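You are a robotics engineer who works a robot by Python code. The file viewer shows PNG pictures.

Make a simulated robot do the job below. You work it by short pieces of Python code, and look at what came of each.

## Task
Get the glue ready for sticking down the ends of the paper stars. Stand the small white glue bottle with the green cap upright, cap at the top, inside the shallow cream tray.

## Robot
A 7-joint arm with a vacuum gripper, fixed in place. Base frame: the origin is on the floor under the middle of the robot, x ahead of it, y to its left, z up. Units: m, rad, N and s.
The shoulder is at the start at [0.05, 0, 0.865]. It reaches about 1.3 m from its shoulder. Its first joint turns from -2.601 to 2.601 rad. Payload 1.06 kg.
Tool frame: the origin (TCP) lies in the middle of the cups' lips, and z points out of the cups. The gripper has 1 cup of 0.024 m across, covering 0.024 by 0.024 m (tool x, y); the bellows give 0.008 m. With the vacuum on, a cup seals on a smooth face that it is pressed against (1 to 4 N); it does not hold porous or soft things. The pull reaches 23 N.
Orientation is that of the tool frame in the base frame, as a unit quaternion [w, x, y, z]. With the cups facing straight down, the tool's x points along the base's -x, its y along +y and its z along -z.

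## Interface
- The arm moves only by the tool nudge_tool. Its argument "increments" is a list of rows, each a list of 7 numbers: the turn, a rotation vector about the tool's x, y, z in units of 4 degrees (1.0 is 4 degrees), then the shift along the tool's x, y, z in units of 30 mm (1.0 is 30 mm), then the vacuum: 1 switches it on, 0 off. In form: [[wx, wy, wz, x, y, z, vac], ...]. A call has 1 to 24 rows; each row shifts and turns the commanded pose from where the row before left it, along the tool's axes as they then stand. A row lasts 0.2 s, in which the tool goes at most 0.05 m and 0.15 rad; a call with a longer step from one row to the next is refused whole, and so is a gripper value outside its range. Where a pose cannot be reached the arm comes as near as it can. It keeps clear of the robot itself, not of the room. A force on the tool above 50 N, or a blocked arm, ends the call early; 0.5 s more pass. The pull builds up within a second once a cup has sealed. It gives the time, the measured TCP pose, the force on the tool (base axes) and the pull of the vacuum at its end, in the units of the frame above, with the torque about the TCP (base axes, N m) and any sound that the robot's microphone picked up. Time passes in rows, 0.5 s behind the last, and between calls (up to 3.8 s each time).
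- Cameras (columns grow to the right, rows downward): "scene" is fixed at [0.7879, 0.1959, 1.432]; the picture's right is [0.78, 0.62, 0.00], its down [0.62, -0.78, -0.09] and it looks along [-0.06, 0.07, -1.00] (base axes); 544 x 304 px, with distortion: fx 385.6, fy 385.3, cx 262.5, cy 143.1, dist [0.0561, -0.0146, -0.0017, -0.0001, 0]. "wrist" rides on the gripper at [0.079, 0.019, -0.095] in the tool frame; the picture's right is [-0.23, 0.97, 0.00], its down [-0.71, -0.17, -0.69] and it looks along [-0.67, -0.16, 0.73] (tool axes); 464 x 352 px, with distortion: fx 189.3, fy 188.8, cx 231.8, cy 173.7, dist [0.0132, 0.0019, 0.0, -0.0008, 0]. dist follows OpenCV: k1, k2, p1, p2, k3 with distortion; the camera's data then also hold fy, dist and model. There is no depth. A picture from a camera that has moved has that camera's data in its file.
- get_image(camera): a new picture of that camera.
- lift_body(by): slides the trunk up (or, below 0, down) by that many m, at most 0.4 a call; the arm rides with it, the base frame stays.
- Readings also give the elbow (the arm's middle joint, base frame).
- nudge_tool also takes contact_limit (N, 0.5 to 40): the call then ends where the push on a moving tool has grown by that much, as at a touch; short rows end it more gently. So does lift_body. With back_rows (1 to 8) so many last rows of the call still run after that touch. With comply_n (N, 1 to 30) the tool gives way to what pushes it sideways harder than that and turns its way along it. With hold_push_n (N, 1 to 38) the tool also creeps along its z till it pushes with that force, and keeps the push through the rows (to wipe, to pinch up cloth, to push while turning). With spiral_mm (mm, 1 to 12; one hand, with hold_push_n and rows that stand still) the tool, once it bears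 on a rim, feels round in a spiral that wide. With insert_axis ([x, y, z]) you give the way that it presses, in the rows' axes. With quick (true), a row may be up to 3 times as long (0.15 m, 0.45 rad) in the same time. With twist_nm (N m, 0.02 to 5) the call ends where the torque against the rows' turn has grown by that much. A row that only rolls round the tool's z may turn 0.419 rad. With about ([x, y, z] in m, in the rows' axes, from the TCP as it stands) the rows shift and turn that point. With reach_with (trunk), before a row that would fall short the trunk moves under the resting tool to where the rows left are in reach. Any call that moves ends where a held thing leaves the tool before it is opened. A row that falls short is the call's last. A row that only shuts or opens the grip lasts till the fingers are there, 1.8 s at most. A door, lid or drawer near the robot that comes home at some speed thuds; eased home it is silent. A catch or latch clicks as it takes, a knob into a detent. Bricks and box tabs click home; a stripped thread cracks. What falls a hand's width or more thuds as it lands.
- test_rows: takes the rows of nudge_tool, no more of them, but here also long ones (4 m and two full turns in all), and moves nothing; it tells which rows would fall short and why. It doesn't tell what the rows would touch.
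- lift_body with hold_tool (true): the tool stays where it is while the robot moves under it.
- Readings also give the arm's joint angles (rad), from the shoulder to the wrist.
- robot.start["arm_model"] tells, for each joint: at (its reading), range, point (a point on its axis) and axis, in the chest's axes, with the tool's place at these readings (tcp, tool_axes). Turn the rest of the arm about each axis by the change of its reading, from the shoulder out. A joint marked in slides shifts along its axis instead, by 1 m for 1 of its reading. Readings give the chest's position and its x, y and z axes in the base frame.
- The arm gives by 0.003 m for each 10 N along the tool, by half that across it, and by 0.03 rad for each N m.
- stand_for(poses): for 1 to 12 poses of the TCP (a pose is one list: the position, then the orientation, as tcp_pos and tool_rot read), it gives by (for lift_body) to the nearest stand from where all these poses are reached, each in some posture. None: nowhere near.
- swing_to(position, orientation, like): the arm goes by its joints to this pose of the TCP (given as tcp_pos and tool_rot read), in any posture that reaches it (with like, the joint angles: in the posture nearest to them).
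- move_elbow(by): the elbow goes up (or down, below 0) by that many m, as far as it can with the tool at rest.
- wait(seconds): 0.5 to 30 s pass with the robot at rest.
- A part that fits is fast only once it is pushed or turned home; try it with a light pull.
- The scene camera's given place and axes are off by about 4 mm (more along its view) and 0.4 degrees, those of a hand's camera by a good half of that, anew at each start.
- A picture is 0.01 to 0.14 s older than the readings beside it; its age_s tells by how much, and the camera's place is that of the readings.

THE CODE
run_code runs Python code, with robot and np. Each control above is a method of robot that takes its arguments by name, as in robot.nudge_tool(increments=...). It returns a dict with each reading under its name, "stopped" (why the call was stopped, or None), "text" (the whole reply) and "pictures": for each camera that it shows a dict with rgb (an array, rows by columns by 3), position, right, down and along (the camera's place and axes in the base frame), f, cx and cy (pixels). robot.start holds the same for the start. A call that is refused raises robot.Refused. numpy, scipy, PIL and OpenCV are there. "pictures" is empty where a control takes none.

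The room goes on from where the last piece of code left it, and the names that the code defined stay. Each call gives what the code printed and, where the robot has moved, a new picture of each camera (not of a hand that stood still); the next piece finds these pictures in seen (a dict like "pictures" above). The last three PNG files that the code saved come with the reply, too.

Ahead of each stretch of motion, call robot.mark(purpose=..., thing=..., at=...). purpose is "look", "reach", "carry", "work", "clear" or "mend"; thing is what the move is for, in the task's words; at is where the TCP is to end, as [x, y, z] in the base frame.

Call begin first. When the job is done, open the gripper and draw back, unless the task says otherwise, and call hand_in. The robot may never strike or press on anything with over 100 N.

Request:
begin()

```text
The code runs in /workdir/runs/start0.
time_s: 0.0
tcp_pos: [0.6674, -0.1203, 0.6369]
tool_rot: [0.0, 0.0, 1.0, 0.0]
wrist_force: [-0.8, 0.1, 0.4]
wrist_torque: [-0.01, 0.03, 0.02]
pull: 0.1
joint angles: [0.194, 1.517, 0.091, 0.059, 0.0, -1.517, -0.195]
elbow: [0.5703, -0.1025, 0.8345]
trunk travel left (down, up): [-0.36, 0.35]
chest position: [-0.0009, 0.0002, 0.864]
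chest axes: [[1.0, 0.0004, 0.0], [-0.0004, 1.0, 0.0], [0.0, 0.0, 1.0]]
at 0 s; pictures: scene, wrist
```

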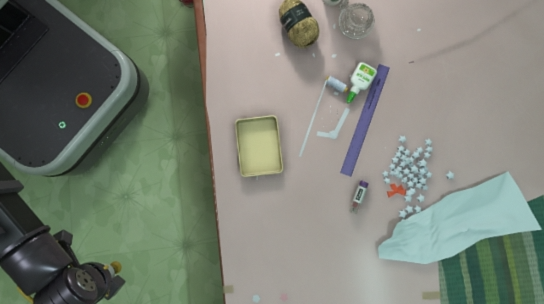

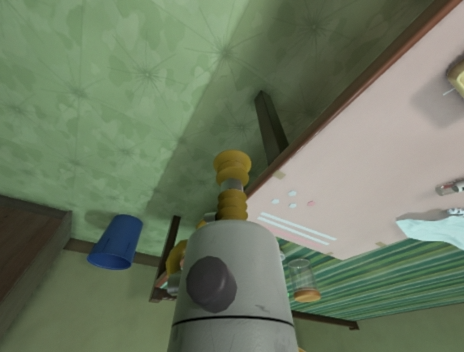

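```python
import numpy as np, cv2
from PIL import Image
s=robot.start
for k,v in s.items():
    if k!='pictures': print(k, v)
for c,p in s['pictures'].items():
    print(c,{k:v for k,v in p.items() if k!='rgb'})
im=s['pictures']['scene']['rgb']
Image.fromarray(im).resize((544*3,304*3),Image.LANCZOS).save('scene.png')
Image.fromarray(im[30:200,220:420]).resize((200*6,170*6),Image.BICUBIC).save('crop.png')
Image.fromarray(s['pictures']['wrist']['rgb']).resize((464*3,352*3),Image.LANCZOS).save('wrist.png')
```

```text
stopped None
text time_s: 0.0
tcp_pos: [0.6674, -0.1203, 0.6369]
tool_rot: [0.0, 0.0, 1.0, 0.0]
wrist_force: [-0.8, 0.1, 0.4]
wrist_torque: [-0.01, 0.03, 0.02]
pull: 0.1
joint angles: [0.194, 1.517, 0.091, 0.059, 0.0, -1.517, -0.195]
elbow: [0.5703, -0.1025, 0.8345]
trunk travel left (down, up): [-0.36, 0.35]
chest position: [-0.0009, 0.0002, 0.864]
chest axes: [[1.0, 0.0004, 0.0], [-0.0004, 1.0, 0.0], [0.0, 0.0, 1.0]]
time_s 0.0
tcp_pos [0.6674, -0.1203, 0.6369]
tool_rot [0.0, 0.0, 1.0, 0.0]
wrist_force [-0.8, 0.1, 0.4]
wrist_torque [-0.01, 0.03, 0.02]
pull 0.1
joint angles [0.194, 1.517, 0.091, 0.059, 0.0, -1.517, -0.195]
elbow [0.5703, -0.1025, 0.8345]
trunk travel left (down, up) [-0.36, 0.35]
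chest position [-0.0009, 0.0002, 0.864]
chest axes [[1.0, 0.0004, 0.0], [-0.0004, 1.0, 0.0], [0.0, 0.0, 1.0]]
arm_model {'at': [0.19426, 1.51599, 0.09128, 0.05899, 0.0, -1.51599, -0.1946], 'range': [[-2.56563, 2.56563], [0.66323, 2.40855], [0.0, 0.31416], [0.0, 0.31416], [-2.86234, 2.86234], [-2.00713, 2.00713], [-3.00197, 3.00197]], 'point': [[0.05, 0.0, -0.1299], [0.05, 0.0, 0.0001], [0.4921, -0.087, -0.0246], [0.5695, -0.1022, -0.0289], [0.5695, -0.1022, -0.0289], [0.6674, -0.1215, -0.0344], [0.6674, -0.1215, -0.0994]], 'axis': [[0.0, 0.0, -1.0], [-0.193, -0.9812, 0.0], [0.9797, -0.1928, -0.0547], [0.9797, -0.1928, -0.0547], [0.9797, -0.1928, -0.0547], [-0.193, -0.9812, 0.0], [0.0, 0.0, -1.0]], 'slides': [False, False, True, True, False, False, False], 'tcp': [0.6674, -0.1215, -0.2274], 'tool_axes': [[-1.0, -0.0004, 0.0], [-0.0004, 1.0, 0.0], [0.0, 0.0, -1.0]]}
scene {'position': array([0.7879, 0.1959, 1.432 ]), 'right': array([0.7817, 0.6237, 0.    ]), 'down': array([ 0.621 , -0.7783, -0.0935]), 'along': array([-0.0583,  0.0731, -0.9956]), 'f': 385.6, 'cx': 262.5, 'cy': 143.1, 'fy': 385.3, 'dist': array([ 0.0561, -0.0146, -0.0017, -0.0001,  0.    ]), 'model': 'radial', 'age_s': 0.108}
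wrist {'position': array([ 0.5891, -0.1031,  0.7311]), 'right': array([2.338e-01, 9.723e-01, 6.000e-04]), 'down': array([ 0.7088, -0.1708,  0.6844]), 'along': array([ 0.6656, -0.1595, -0.7291]), 'f': 189.3, 'cx': 231.8, 'cy': 173.7, 'fy': 188.8, 'dist': array([ 0.0132,  0.0019,  0.    , -0.0008,  0.    ]), 'model': 'radial', 'age_s': 0.023}
at 0 s; pictures: scene.png, crop.png, wrist.png
```

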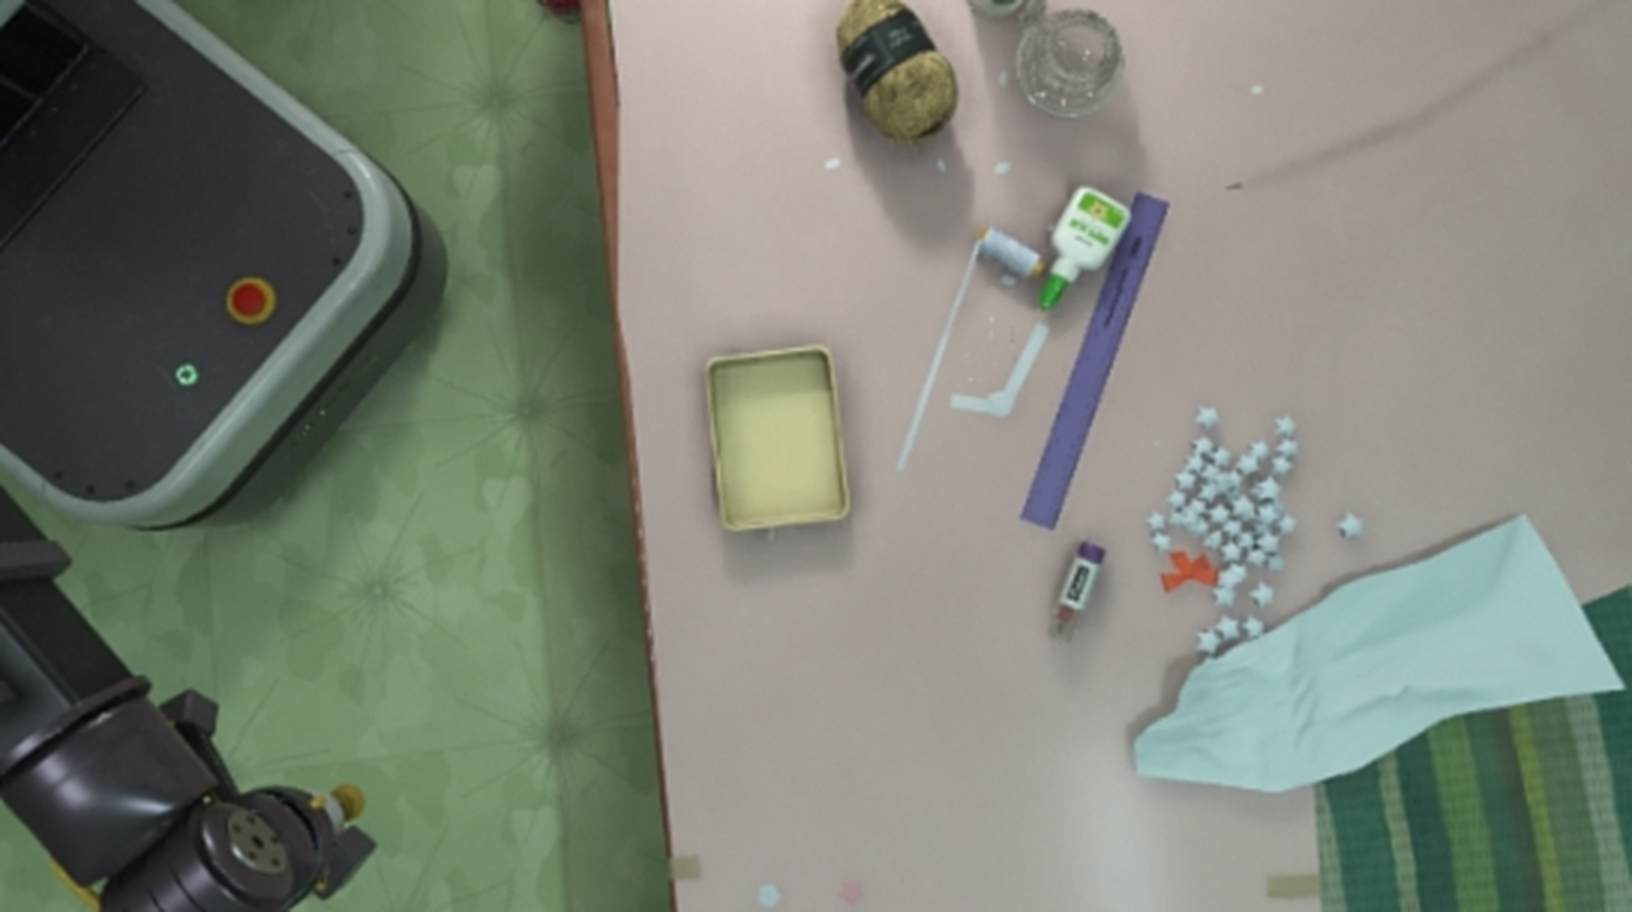

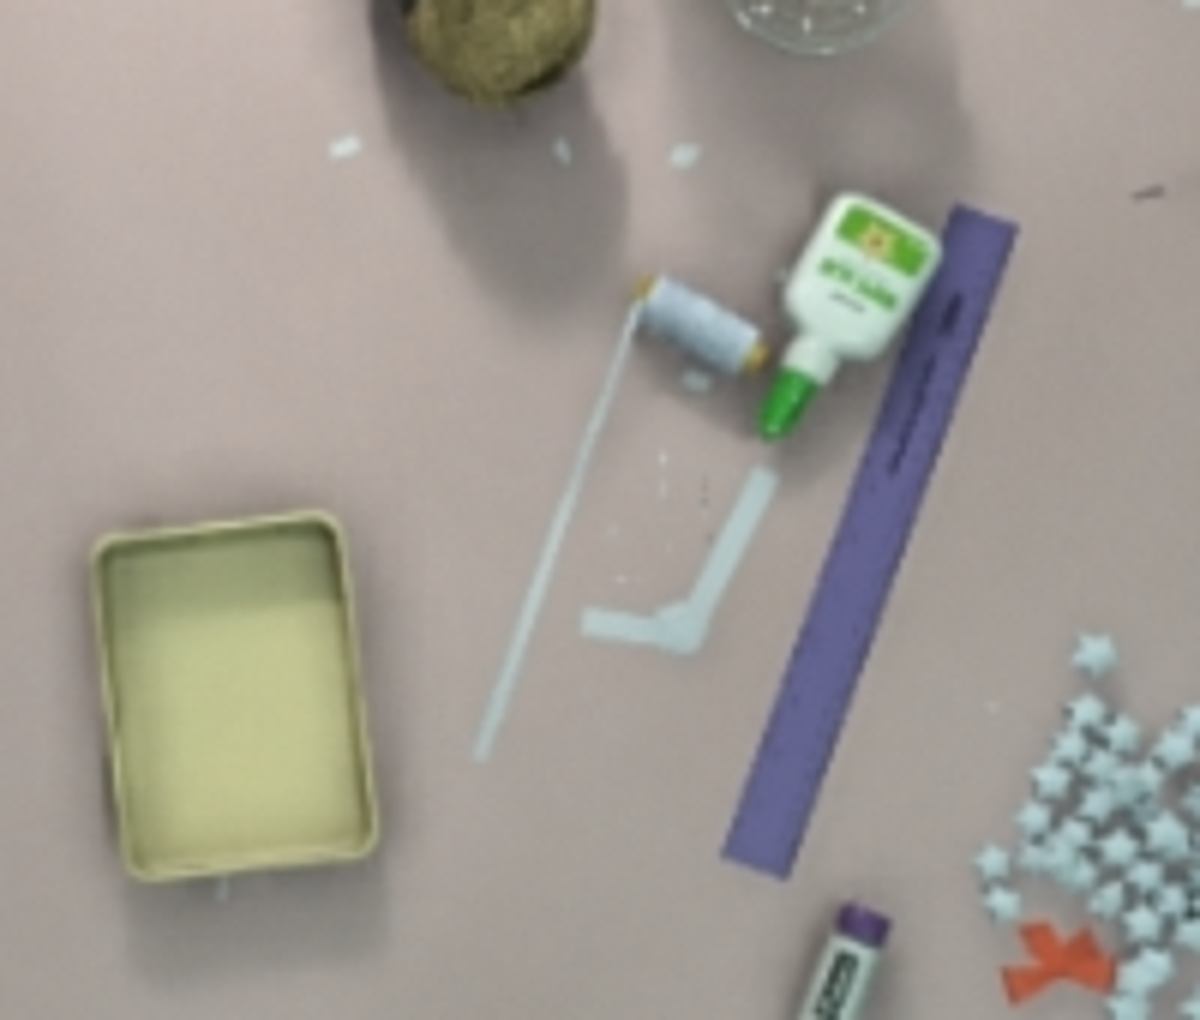

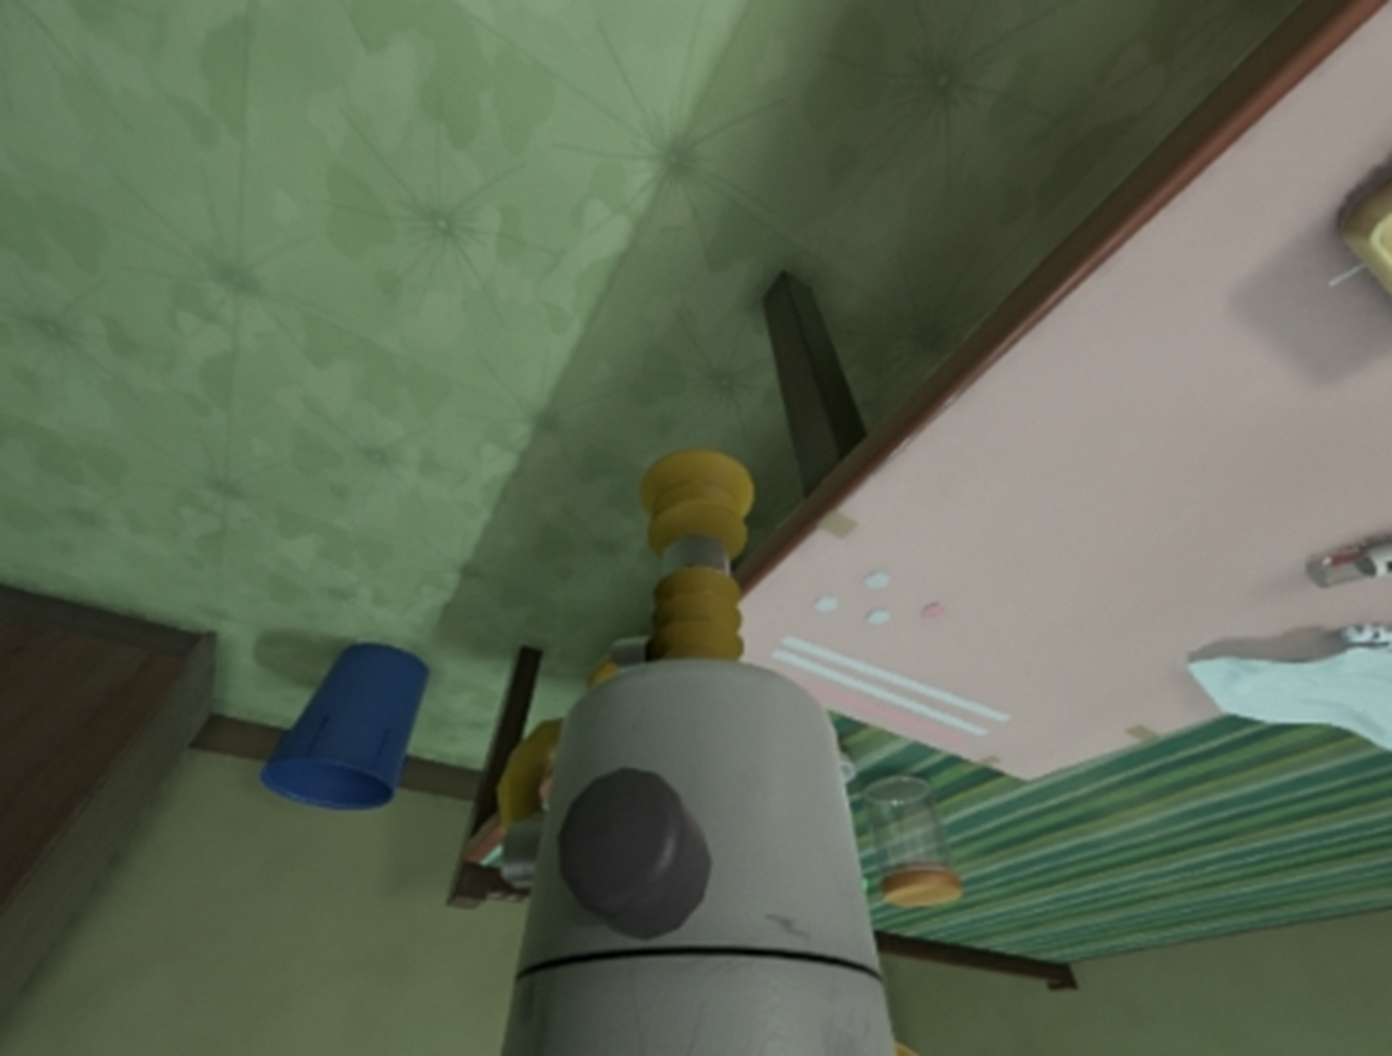

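```python
from scipy.spatial.transform import Rotation as Rot
def K(p): return np.array([[p['f'],0,p['cx']],[0,p['fy'],p['cy']],[0,0,1.]])
def Rc(p): return np.stack([p['right'],p['down'],p['along']],1)
def ray(p,uv):
    n=cv2.undistortPoints(np.array([[uv]],float),K(p),np.array(p['dist']))[0,0]
    d=Rc(p)@np.array([n[0],n[1],1]); return np.array(p['position']),d/np.linalg.norm(d)
def onz(p,uv,z):
    o,d=ray(p,uv); return o+d*(z-o[2])/d[2]
def proj(p,X):
    X=np.atleast_2d(X); c=(X-p['position'])@np.linalg.inv(Rc(p)).T
    return cv2.projectPoints(c,np.zeros(3),np.zeros(3),K(p),np.array(p['dist']))[0][:,0]
def tri(*obs):
    A=np.zeros((3,3));b=np.zeros(3);rs=[ray(p,uv) for p,uv in obs]
    for o,d in rs:
        M=np.eye(3)-np.outer(d,d);A+=M;b+=M@o
    X=np.linalg.solve(A,b)
    return X,[np.linalg.norm(np.cross(X-o,d)) for o,d in rs]
np.set_printoptions(precision=4,suppress=True)
S0=s['pictures']['scene'];W0=s['pictures']['wrist']
u=lambda x,y,k=3,x0=0,y0=0:((x+.5)/k-.5+x0,(y+.5)/k-.5+y0)
for a,b in [((684,867),(838,524)),((851,892),(934,609)),((768,895),(877,580)),((1292,886),(1143,733)),((1137,772),(1190,665)),((771,540),(1331,285))]:
    print(tri((S0,u(*a)),(W0,u(*b))))
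print(proj(S0,s['tcp_pos'])*3, proj(W0,s['tcp_pos'])*3)
ims=[robot.get_image(camera='scene') for i in range(6)]
print(ims[0].keys())
```

```text
(array([ 0.8892, -0.0701,  0.4316]), [np.float64(0.00107575654471802), np.float64(0.0010757565447181436)])
(array([1.0101, 0.0015, 0.4308]), [np.float64(0.001879083808713594), np.float64(0.0018790838087136843)])
(array([ 0.9578, -0.044 ,  0.4324]), [np.float64(0.0008566527447088532), np.float64(0.0008566527447088119)])
(array([1.2897, 0.2337, 0.4309]), [np.float64(0.0012803294405489087), np.float64(0.0012803294405490297)])
(array([1.1336, 0.2268, 0.4407]), [np.float64(0.0010714252877551055), np.float64(0.0010714252877549958)])
(array([0.7764, 0.186 , 0.4322]), [np.float64(0.0004470919667676996), np.float64(0.0004470919667674884)])
[[347.7266 799.135 ]] [[702.362  493.4209]]
dict_keys(['stopped', 'text', 'taken', 'pictures'])
at 0 s; pictures: none, as the robot has not moved
```

```python
ims+= [robot.get_image(camera='scene') for i in range(4)]
avg=np.mean([i['pictures']['scene']['rgb'].astype(float) for i in ims],0)
avg0=avg.copy()
def crop(im,x0,y0,x1,y1,k,name):
    Image.fromarray(np.clip(im[y0:y1,x0:x1],0,255).astype(np.uint8)).resize(((x1-x0)*k,(y1-y0)*k),Image.BICUBIC).save(name)
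crop(avg,320,50,395,115,14,'b.png')
crop(avg,220,105,300,190,12,'t.png')
crop(avg,0,160,140,304,7,'r.png')
ZT=0.431
U=lambda x,y:u(x,y,6,220,30)
for n,q,z in [('tip',(770,440),.445),('base',(895,212),.445),('bl',(845,192),.445),('br',(943,240),.445),('sl',(783,305),.445),('sr',(880,355),.445),('ctr',(862,278),.457)]:
    print(n,onz(S0,U(*q),z))
for q in [(92,540),(335,508),(380,850),(130,885)]:
    print(onz(S0,U(*q),.46))
for q in [(955,203),(1018,225),(788,880),(722,855)]:
    print(onz(S0,U(*q),.433))
```

```text
tip [0.8377 0.4878 0.445 ]
base [0.8188 0.6006 0.445 ]
bl [0.7965 0.5943 0.445 ]
br [0.8426 0.6035 0.445 ]
sl [0.806  0.5382 0.445 ]
sr [0.8521 0.5466 0.445 ]
ctr [0.8249 0.5641 0.457 ]
[0.6386 0.2705 0.46  ]
[0.7106 0.3456 0.46  ]
[0.8155 0.2437 0.46  ]
[0.7428 0.167  0.46  ]
[0.8373 0.6248 0.433 ]
[0.8647 0.6339 0.433 ]
[0.9608 0.3441 0.433 ]
[0.9323 0.335  0.433 ]
at 0 s; pictures: b.png, t.png, r.png
```

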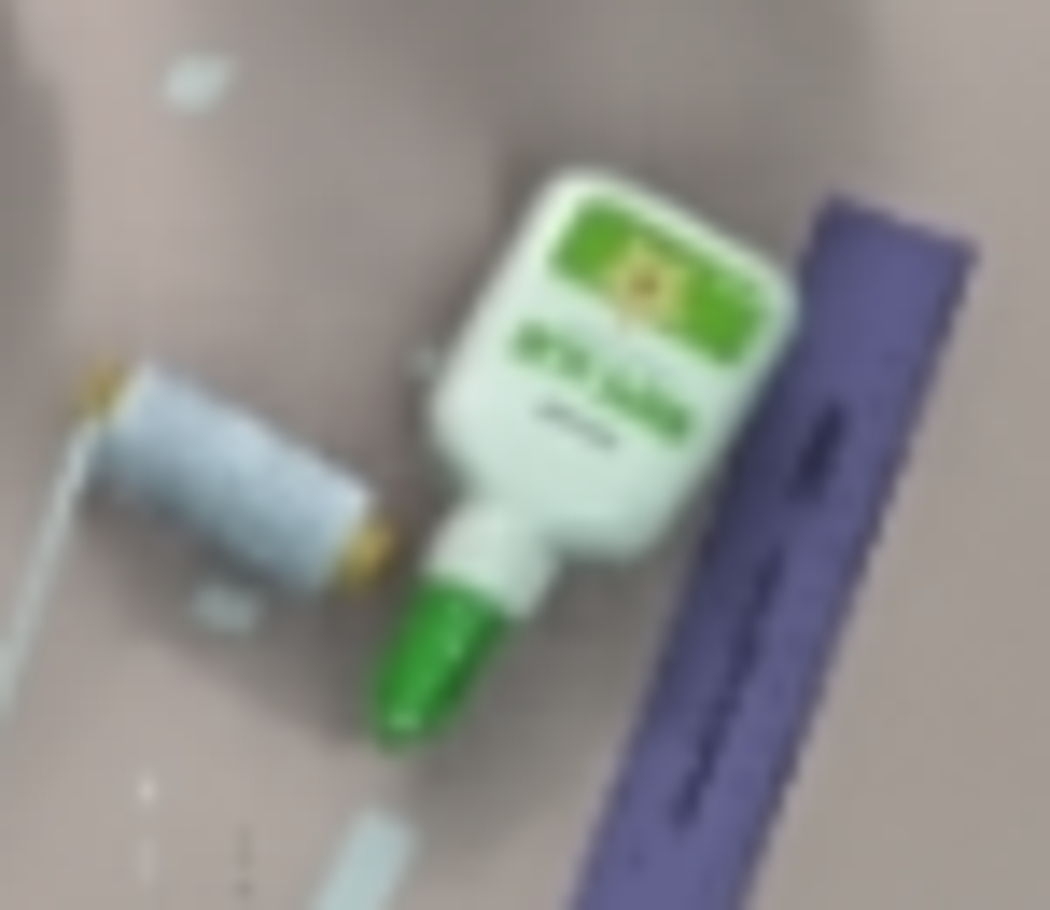

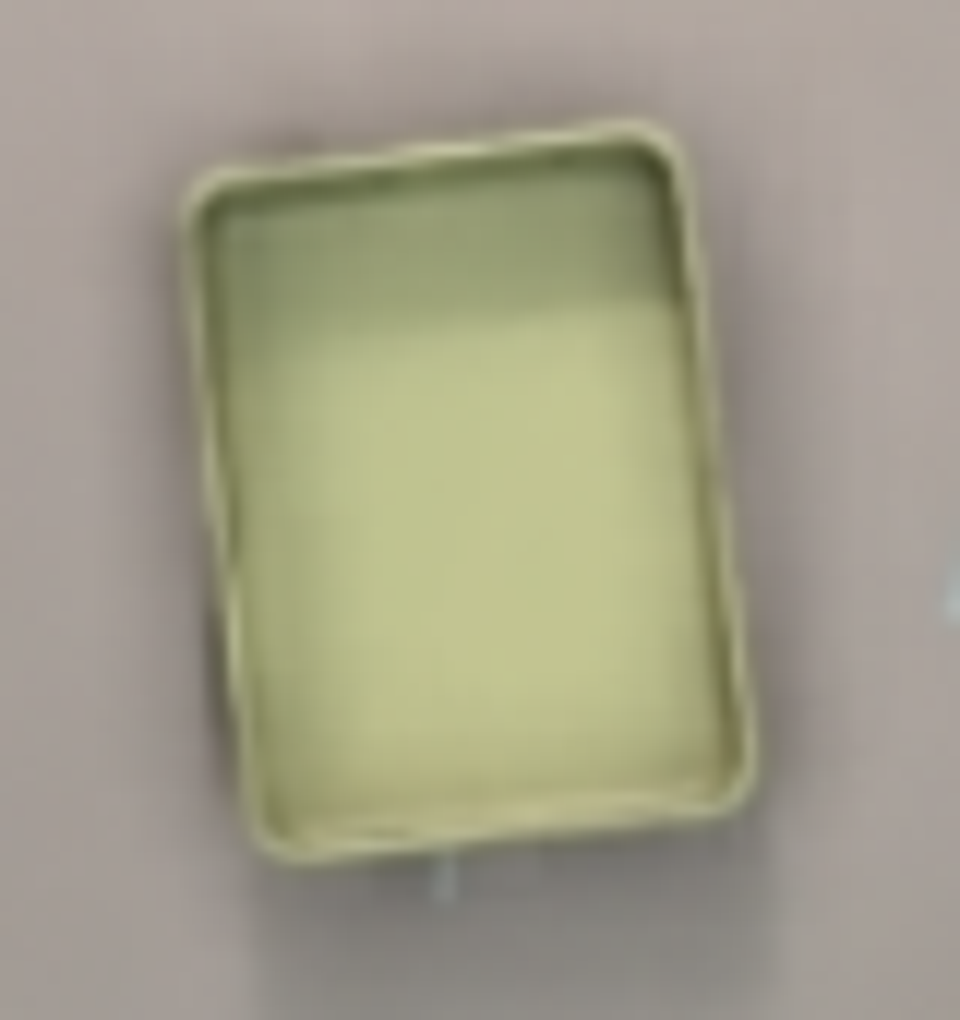

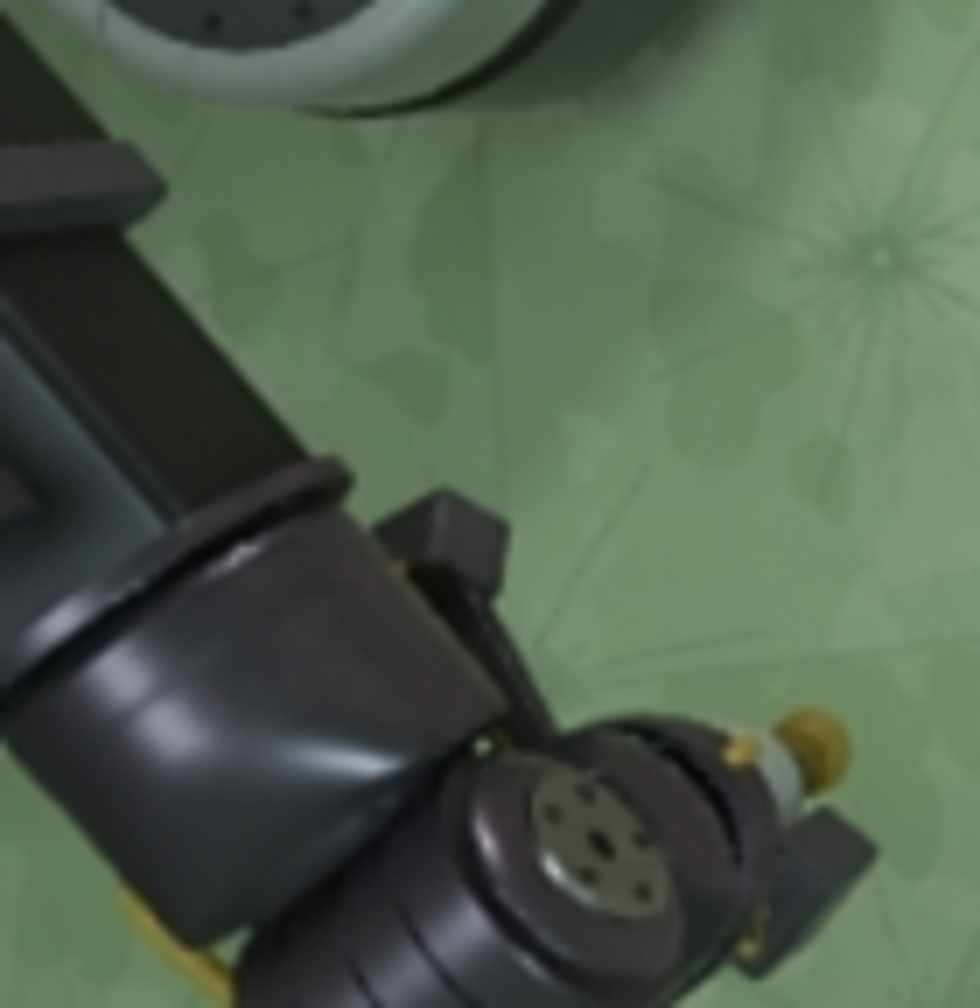

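```python
def q2R(q): return Rot.from_quat([q[1],q[2],q[3],q[0]]).as_matrix()
def R2q(R): q=Rot.from_matrix(R).as_quat(); return [q[3],q[0],q[1],q[2]]
P0=np.array(s['tcp_pos']);R0=q2R(s['tool_rot'])
def onplane(p,uv,pt,n):
    o,d=ray(p,uv); return o+d*((pt-o)@n)/(d@n)
for n,q in [('blk',(828,808)),('blk',(878,852)),('blk',(760,980)),('blk',(735,955)),('fit',(742,750)),('cam',(445,490)),('cam',(510,530)),('cam',(375,530))]:
    print(n,[R0.T@(onplane(S0,u(*q,7,0,160),P0+[0,yy,0],np.array([0,1.,0]))-P0) for yy in (-.015,0,.015,.03)])
nn=R0@np.array([.972,.234,0])
for q in [(640,492),(753,492),(655,600),(740,600),(650,655),(745,655),(565,720),(830,720),(520,975),(880,975),(503,1050),(893,1050),(497,790),(503,870),(610,645),(590,680)]:
    print(q,R0.T@(onplane(W0,u(*q),P0,nn)-P0))
am=s['arm_model']
def fk(q,chest=np.array(s['chest position'])):
    R=np.eye(3);t=np.zeros(3);pts=[]
    for i in range(7):
        a=np.array(am['axis'][i]);a=a/np.linalg.norm(a);p=np.array(am['point'][i]);d=q[i]-am['at'][i]
        pts.append(R@p+t+chest)
        if am['slides'][i]: t=t+R@a*d
        else:
            Ri=Rot.from_rotvec(a*d).as_matrix(); t=t+R@(p-Ri@p); R=R@Ri
    return R@np.array(am['tcp'])+t+chest,R@np.array(am['tool_axes']).T,pts
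from scipy.optimize import least_squares
def ik(P,R,q0):
    def f(q):
        p,r,_=fk(q); return np.r_[p-P,.3*Rot.from_matrix(r@R.T).as_rotvec(),1e-3*(q-q0)]
    return least_squares(f,q0).x
crop(W0['rgb'],400,20,464,140,9,'w.png')
crop(W0['rgb'],140,130,320,352,5,'w2.png')
for q in [(612,20),(620,300),(640,520),(660,760),(675,900)]: print('edge',onz(S0,u(*q),ZT))
```

```text
blk [array([-0.0123, -0.015 ,  0.0119]), array([-0.0172,  0.    , -0.0247]), array([-0.0221,  0.015 , -0.0612]), array([-0.027 ,  0.03  , -0.0978])]
blk [array([-0.0317, -0.015 ,  0.0108]), array([-0.0357,  0.    , -0.0257]), array([-0.0397,  0.015 , -0.0622]), array([-0.0438,  0.03  , -0.0987])]
blk [array([-0.04  , -0.015 , -0.0892]), array([-0.0437,  0.    , -0.1211]), array([-0.0473,  0.015 , -0.1531]), array([-0.051 ,  0.03  , -0.1851])]
blk [array([-0.031 , -0.015 , -0.0877]), array([-0.0351,  0.    , -0.1197]), array([-0.0391,  0.015 , -0.1517]), array([-0.0432,  0.03  , -0.1838])]
fit [array([ 0.0164, -0.015 ,  0.0049]), array([ 0.0102,  0.    , -0.0313]), array([ 0.004 ,  0.015 , -0.0675]), array([-0.0022,  0.03  , -0.1038])]
cam [array([ 0.1327, -0.015 ,  0.0122]), array([ 0.1212,  0.    , -0.0243]), array([ 0.1098,  0.015 , -0.0609]), array([ 0.0983,  0.03  , -0.0975])]
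cam [array([ 0.1126, -0.015 ,  0.0193]), array([ 0.1021,  0.    , -0.0176]), array([ 0.0915,  0.015 , -0.0545]), array([ 0.081 ,  0.03  , -0.0914])]
cam [array([ 0.1253, -0.015 , -0.0352]), array([ 0.1142,  0.    , -0.0696]), array([ 0.1031,  0.015 , -0.104 ]), array([ 0.0919,  0.03  , -0.1384])]
(640, 492) [ 0.0032 -0.0135  0.0008]
(753, 492) [-0.0025  0.0106  0.0008]
(655, 600) [ 0.0021 -0.0087 -0.0293]
(740, 600) [-0.0015  0.0061 -0.0293]
(650, 655) [ 0.0021 -0.0089 -0.0409]
(745, 655) [-0.0015  0.0063 -0.0409]
(565, 720) [ 0.005  -0.0207 -0.0523]
(830, 720) [-0.0043  0.018  -0.0523]
(520, 975) [ 0.0049 -0.0205 -0.0823]
(880, 975) [-0.0044  0.0183 -0.0823]
(503, 1050) [ 0.005  -0.0208 -0.0882]
(893, 1050) [-0.0044  0.0182 -0.0883]
(497, 790) [ 0.0067 -0.028  -0.0624]
(503, 870) [ 0.006  -0.0248 -0.0721]
(610, 645) [ 0.0037 -0.0155 -0.0389]
(590, 680) [ 0.0043 -0.0179 -0.0455]
edge [0.3774 0.4583 0.431 ]
edge [0.5423 0.267  0.431 ]
edge [0.6777 0.1288 0.431 ]
edge [ 0.819  -0.0167  0.431 ]
edge [ 0.9004 -0.0963  0.431 ]
at 0 s; pictures: w.png, w2.png
```

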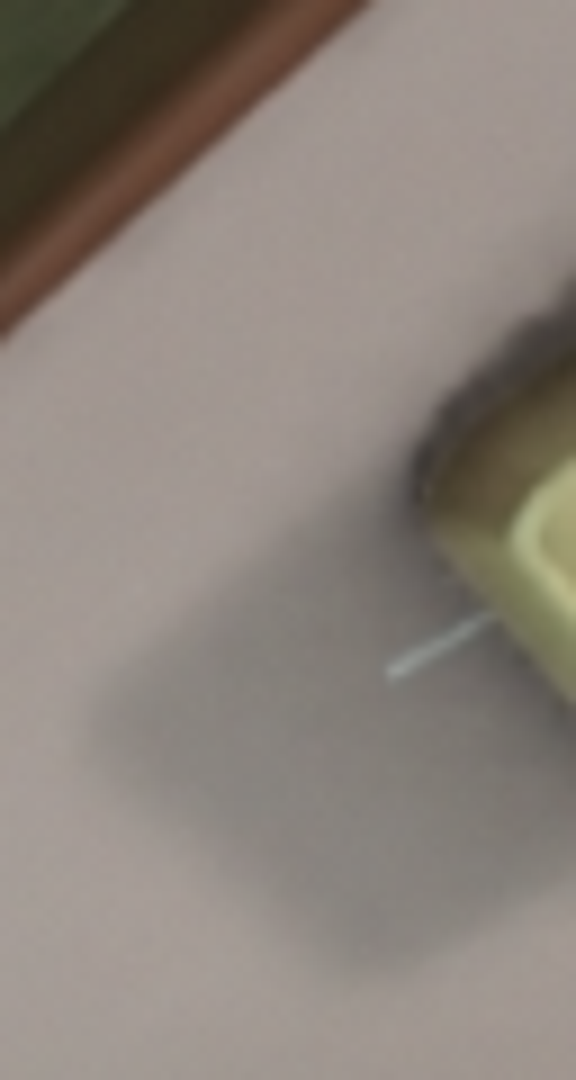

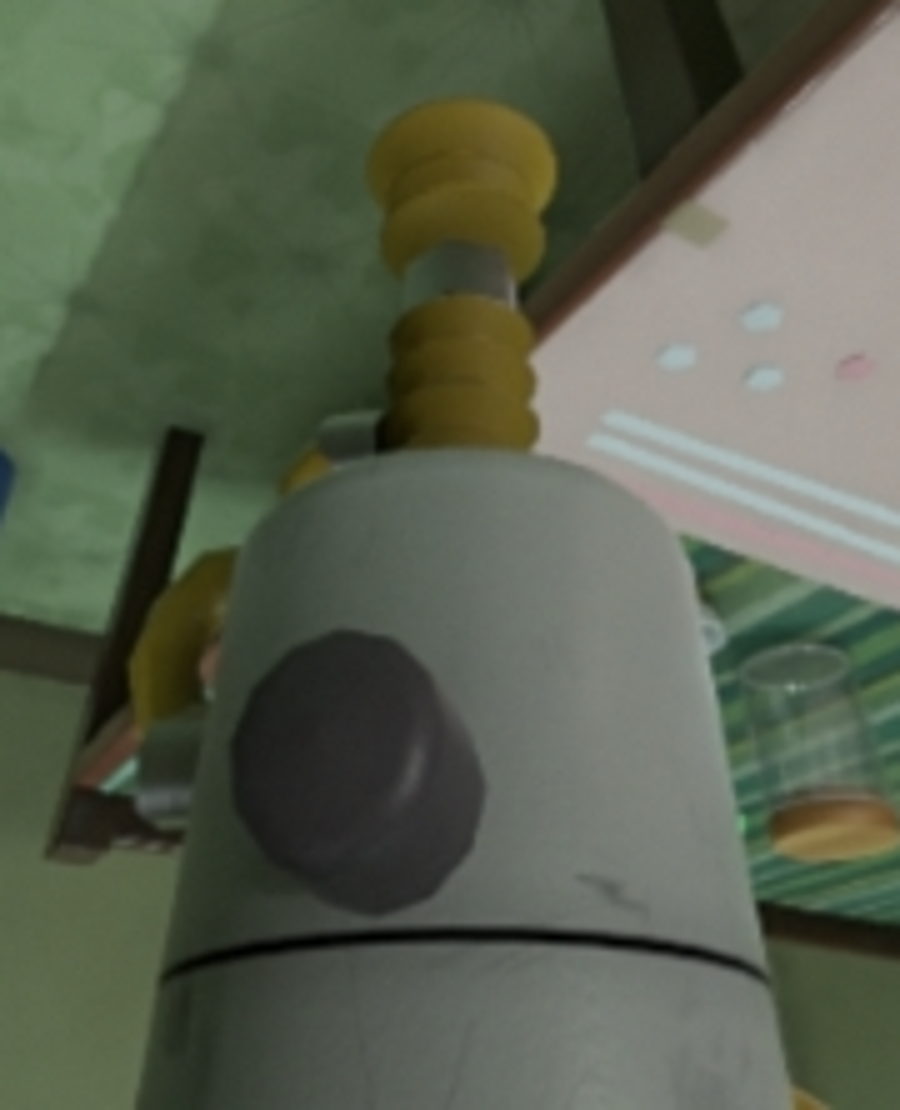

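```python
print('rim',tri((S0,u(265,850,12,220,105)),(W0,u(512,535,9,400,20))))
B=lambda x,y:u(x,y,14,320,50)
tip=onz(S0,B(395,742),.444); a=onz(S0,B(545,195),.448);b=onz(S0,B(432,400),.448);c=onz(S0,B(795,315),.448);d=onz(S0,B(665,530),.448)
print(tip,a,b,c,d)
for v in (b-a,d-c,tip-(a+c)/2): print(np.degrees(np.arctan2(v[1],v[0])))
cdir=np.array([np.cos(np.radians(-80.5)),np.sin(np.radians(-80.5)),0])
Rz=lambda a:Rot.from_euler('z',a,degrees=True).as_matrix()
Rg=Rz(22)@R0
Pg=np.array([.826,.556,.457])
qg=ik(Pg,Rg,np.array(s['joint angles']));print('qg',qg)
def placeR(Rg,cdir,az):
    zt=np.array([np.cos(np.radians(az)),np.sin(np.radians(az)),0]);up=np.array([0,0,1.])
    A=np.stack([Rg[:,2],cdir,np.cross(Rg[:,2],cdir)],1);Bm=np.stack([zt,up,np.cross(zt,up)],1)
    return Bm@A.T@Rg
for az in (-44,-20,0,20,35,46):
    Rp=placeR(Rg,cdir,az);Pp=np.array([.715,.245,.53])
    rv=Rot.from_matrix(Rg.T@Rp).as_rotvec();print('az',az,'angle',np.degrees(np.linalg.norm(rv)))
    q=qg.copy()
    for i,t in enumerate(np.linspace(0,1,41)):
        R=Rg@Rot.from_rotvec(rv*t).as_matrix()
        q=ik((Pg+[0,0,.12])*(1-t)+Pp*t,R,q)
        if i%8==0: print('  ',q,R[:,2])
```

```text
rim (array([0.7413, 0.1703, 0.4552]), [np.float64(0.0008463402359153579), np.float64(0.000846340235915222)])
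[0.8368 0.4886 0.444 ] [0.7956 0.586  0.448 ] [0.8028 0.5425 0.448 ] [0.8454 0.5964 0.448 ] [0.8513 0.5496 0.448 ]
-80.5193563436776
-82.90090584218062
-80.95483942364534
qg [-0.621   1.3503  0.2655  0.2335  0.     -1.3503  0.2371]
az -44 angle 95.62813367059606
   [-0.621   1.4726  0.256   0.224  -0.     -1.4726  0.2371] [ 0.  0. -1.]
   [-0.6459  1.4465  0.2328  0.2008 -0.3175 -1.4874  0.1945] [ 0.1595 -0.2694 -0.9497]
   [-0.6672  1.3956  0.2084  0.1764 -0.6369 -1.4769  0.1651] [ 0.3293 -0.4944 -0.8045]
   [-0.677   1.3187  0.1838  0.1518 -0.9615 -1.4498  0.162 ] [ 0.4906 -0.6501 -0.5803]
   [-0.6661  1.217   0.1606  0.1286 -1.2976 -1.4212  0.1946] [ 0.6255 -0.7194 -0.3019]
   [-0.6233  1.0953  0.1411  0.1091 -1.6537 -1.4112  0.264 ] [ 0.7193 -0.6947  0.    ]
az -20 angle 104.7017933583197
   [-0.621   1.4726  0.256   0.224  -0.     -1.4726  0.2371] [ 0.  0. -1.]
   [-0.6473  1.4439  0.2255  0.1935 -0.3276 -1.4092  0.145 ] [ 0.2245 -0.2284 -0.9473]
   [-0.6674  1.3871  0.1928  0.1608 -0.662  -1.3059  0.0952] [ 0.4602 -0.3927 -0.7962]
   [-0.6709  1.2994  0.1602  0.1282 -1.022  -1.1813  0.1112] [ 0.6758 -0.4712 -0.5667]
   [-0.6442  1.1822  0.131   0.099  -1.4388 -1.0685  0.2161] [ 0.843  -0.4536 -0.2891]
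   [-0.5704  1.0448  0.1088  0.0768 -1.9364 -1.0187  0.4125] [ 0.9397 -0.342   0.    ]
az 0 angle 114.67535149072982
   [-0.621   1.4726  0.256   0.224  -0.     -1.4726  0.2371] [ 0.  0. -1.]
   [-0.6459  1.4415  0.2193  0.1873 -0.3255 -1.3405  0.1015] [ 0.2731 -0.184  -0.9442]
   [-0.6601  1.3786  0.18    0.148  -0.661  -1.1534  0.0312] [ 0.5496 -0.2839 -0.7857]
   [-0.6493  1.2808  0.142   0.11   -1.0559 -0.9366  0.0697] [ 0.7857 -0.2839 -0.5496]
   [-0.5952  1.1518  0.1104  0.0784 -1.6099 -0.7508  0.2955] [ 0.9442 -0.184  -0.2731]
   [-0.4777  1.0103  0.0904  0.0584 -2.3695 -0.7192  0.7206] [1. 0. 0.]
az 20 angle 126.23636821774164
   [-0.621   1.4726  0.256   0.224  -0.     -1.4726  0.2371] [ 0.  0. -1.]
   [-0.6421  1.4387  0.213   0.181  -0.3122 -1.2695  0.0547] [ 0.3153 -0.1305 -0.94  ]
   [-0.6451  1.3689  0.1678  0.1358 -0.6331 -0.9937 -0.0468] [ 0.617  -0.1563 -0.7713]
   [-0.6113  1.2609  0.1266  0.0946 -1.0647 -0.6735  0.0143] [ 0.8472 -0.0725 -0.5263]
   [-0.5187  1.1253  0.0965  0.0645 -1.9536 -0.4288  0.5481] [ 0.9621  0.1049 -0.2517]
   [-0.3534  0.9965  0.0836  0.0516 -3.1338 -0.5742  1.3462] [ 0.9397  0.342  -0.    ]
az 35 angle 135.66414619496135
   [-0.621   1.4726  0.256   0.224  -0.     -1.4726  0.2371] [ 0.  0. -1.]
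   [-0.6374  1.4363  0.2084  0.1764 -0.2939 -1.2153  0.0165] [ 0.3421 -0.0846 -0.9358]
   [-0.6286  1.361   0.1596  0.1276 -0.5866 -0.8716 -0.1228] [ 0.6509 -0.0505 -0.7575]
   [-0.5724  1.2461  0.1178  0.0858 -1.0301 -0.466  -0.0626] [ 0.8584  0.0947 -0.5042]
   [-0.4479  1.1117  0.0921  0.0601 -2.6787 -0.2489  1.2051] [ 0.9189  0.3193 -0.2317]
   [-0.2581  1.0041  0.0873  0.0553 -3.743  -0.657   1.8504] [0.8192 0.5736 0.    ]
az 46 angle 142.88361479827154
   [-0.621   1.4726  0.256   0.224  -0.     -1.4726  0.2371] [ 0.  0. -1.]
   [-0.633   1.4345  0.2051  0.1731 -0.2753 -1.1755 -0.0136] [ 0.3587 -0.048  -0.9322]
   [-0.6136  1.3548  0.1542  0.1222 -0.5323 -0.7825 -0.1945] [ 0.6659  0.0313 -0.7454]
   [-0.539   1.2359  0.1134  0.0814 -0.9347 -0.312  -0.1859] [ 0.8467  0.2186 -0.4851]
   [-0.3929  1.1065  0.0924  0.0604 -3.5479 -0.2675  2.0259] [ 0.8572  0.4682 -0.2146]
   [-0.1966  1.0185  0.0945  0.0625 -4.0648 -0.7958  2.0992] [0.6947 0.7193 0.    ]
at 0 s; pictures: none, as the robot has not moved
```

```python
def rows_from(P,R,poses,vac):
    out=[]
    for p,r in poses:
        out.append(list(Rot.from_matrix(R.T@r).as_rotvec()/np.radians(4))+list(R.T@(p-P)/.03)+[vac]);P,R=p,r
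    return [[float(x) for x in r] for r in out]
def prof(n,a=.22):
    t=np.linspace(0,1,2001);v=np.minimum(1,np.minimum(t,1-t)/a);v=np.sin(v*np.pi/2);c=np.cumsum(v);c/=c[-1]
    return np.interp(np.arange(1,n+1)/n,t,c)
def path(ctrl,Ra,Rb,n):
    from scipy.special import comb
    ctrl=np.array(ctrl,float);m=len(ctrl)-1;t=np.linspace(0,1,400)[:,None]
    C=sum(comb(m,i)*t**i*(1-t)**(m-i)*ctrl[i] for i in range(m+1))
    L=np.r_[0,np.cumsum(np.linalg.norm(np.diff(C,axis=0),axis=1))];L/=L[-1]
    rv=Rot.from_matrix(Ra.T@Rb).as_rotvec()
    return [(np.array([np.interp(x,L,C[:,k]) for k in range(3)]),Ra@Rot.from_rotvec(rv*x).as_matrix()) for x in prof(n)]
def pose(r): return np.array(r['tcp_pos']),q2R(r['tool_rot'])
H=np.array([.826,.556,.505])
rows=rows_from(P0,R0,path([P0,[.81,.49,.63],H],R0,Rg,19),0)
print(max(np.linalg.norm(r[3:6])*.03 for r in rows))
t=robot.test_rows(increments=rows);print(t['text'])
```

```text
0.04532404861962485
every row is in reach
at 0 s; pictures: scene, wrist
```

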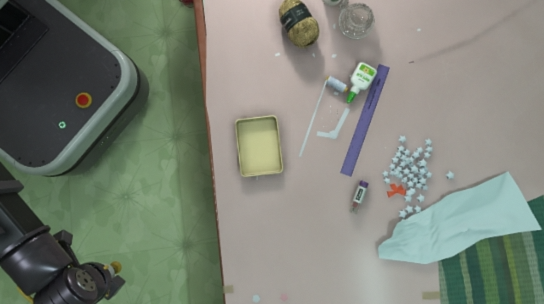

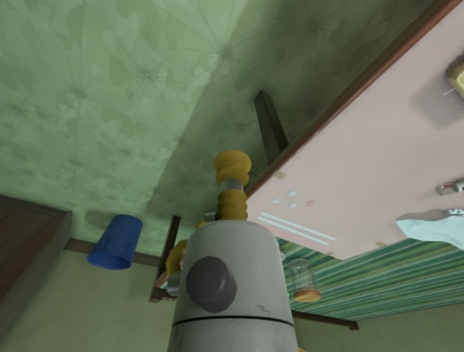

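```python
robot.mark(purpose='reach',thing='small white glue bottle with the green cap',at=[.826,.556,.457])
r=robot.nudge_tool(increments=rows);print(r['text'])
W1=robot.get_image(camera='wrist')['pictures']['wrist'];S1=robot.get_image(camera='scene')['pictures']['scene']
crop(W1['rgb'],0,0,464,352,3,'w.png');crop(S1['rgb'],240,0,460,150,6,'s.png')
crop(W1['rgb'],130,60,310,190,7,'w2.png')
```

```text
time_s: 4.2
tcp_pos: [0.8256, 0.5547, 0.5055]
tool_rot: [0.001, -0.191, 0.982, -0.002]
wrist_force: [-0.6, 0.0, 0.3]
wrist_torque: [0.02, 0.03, 0.0]
pull: 0.1
joint angles: [-0.621, 1.398, 0.257, 0.23, -0.003, -1.396, 0.237]
elbow: [0.7449, 0.4972, 0.7142]
joints allow a turn about the tool's z of: [2.618, -3.142]
trunk travel left (down, up): [-0.36, 0.35]
chest position: [-0.0009, 0.0004, 0.864]
chest axes: [[1.0, 0.0, 0.0], [0.0, 1.0, -0.0002], [0.0, 0.0002, 1.0]]
at 4 s; pictures: scene, wrist, w.png, s.png, w2.png
```

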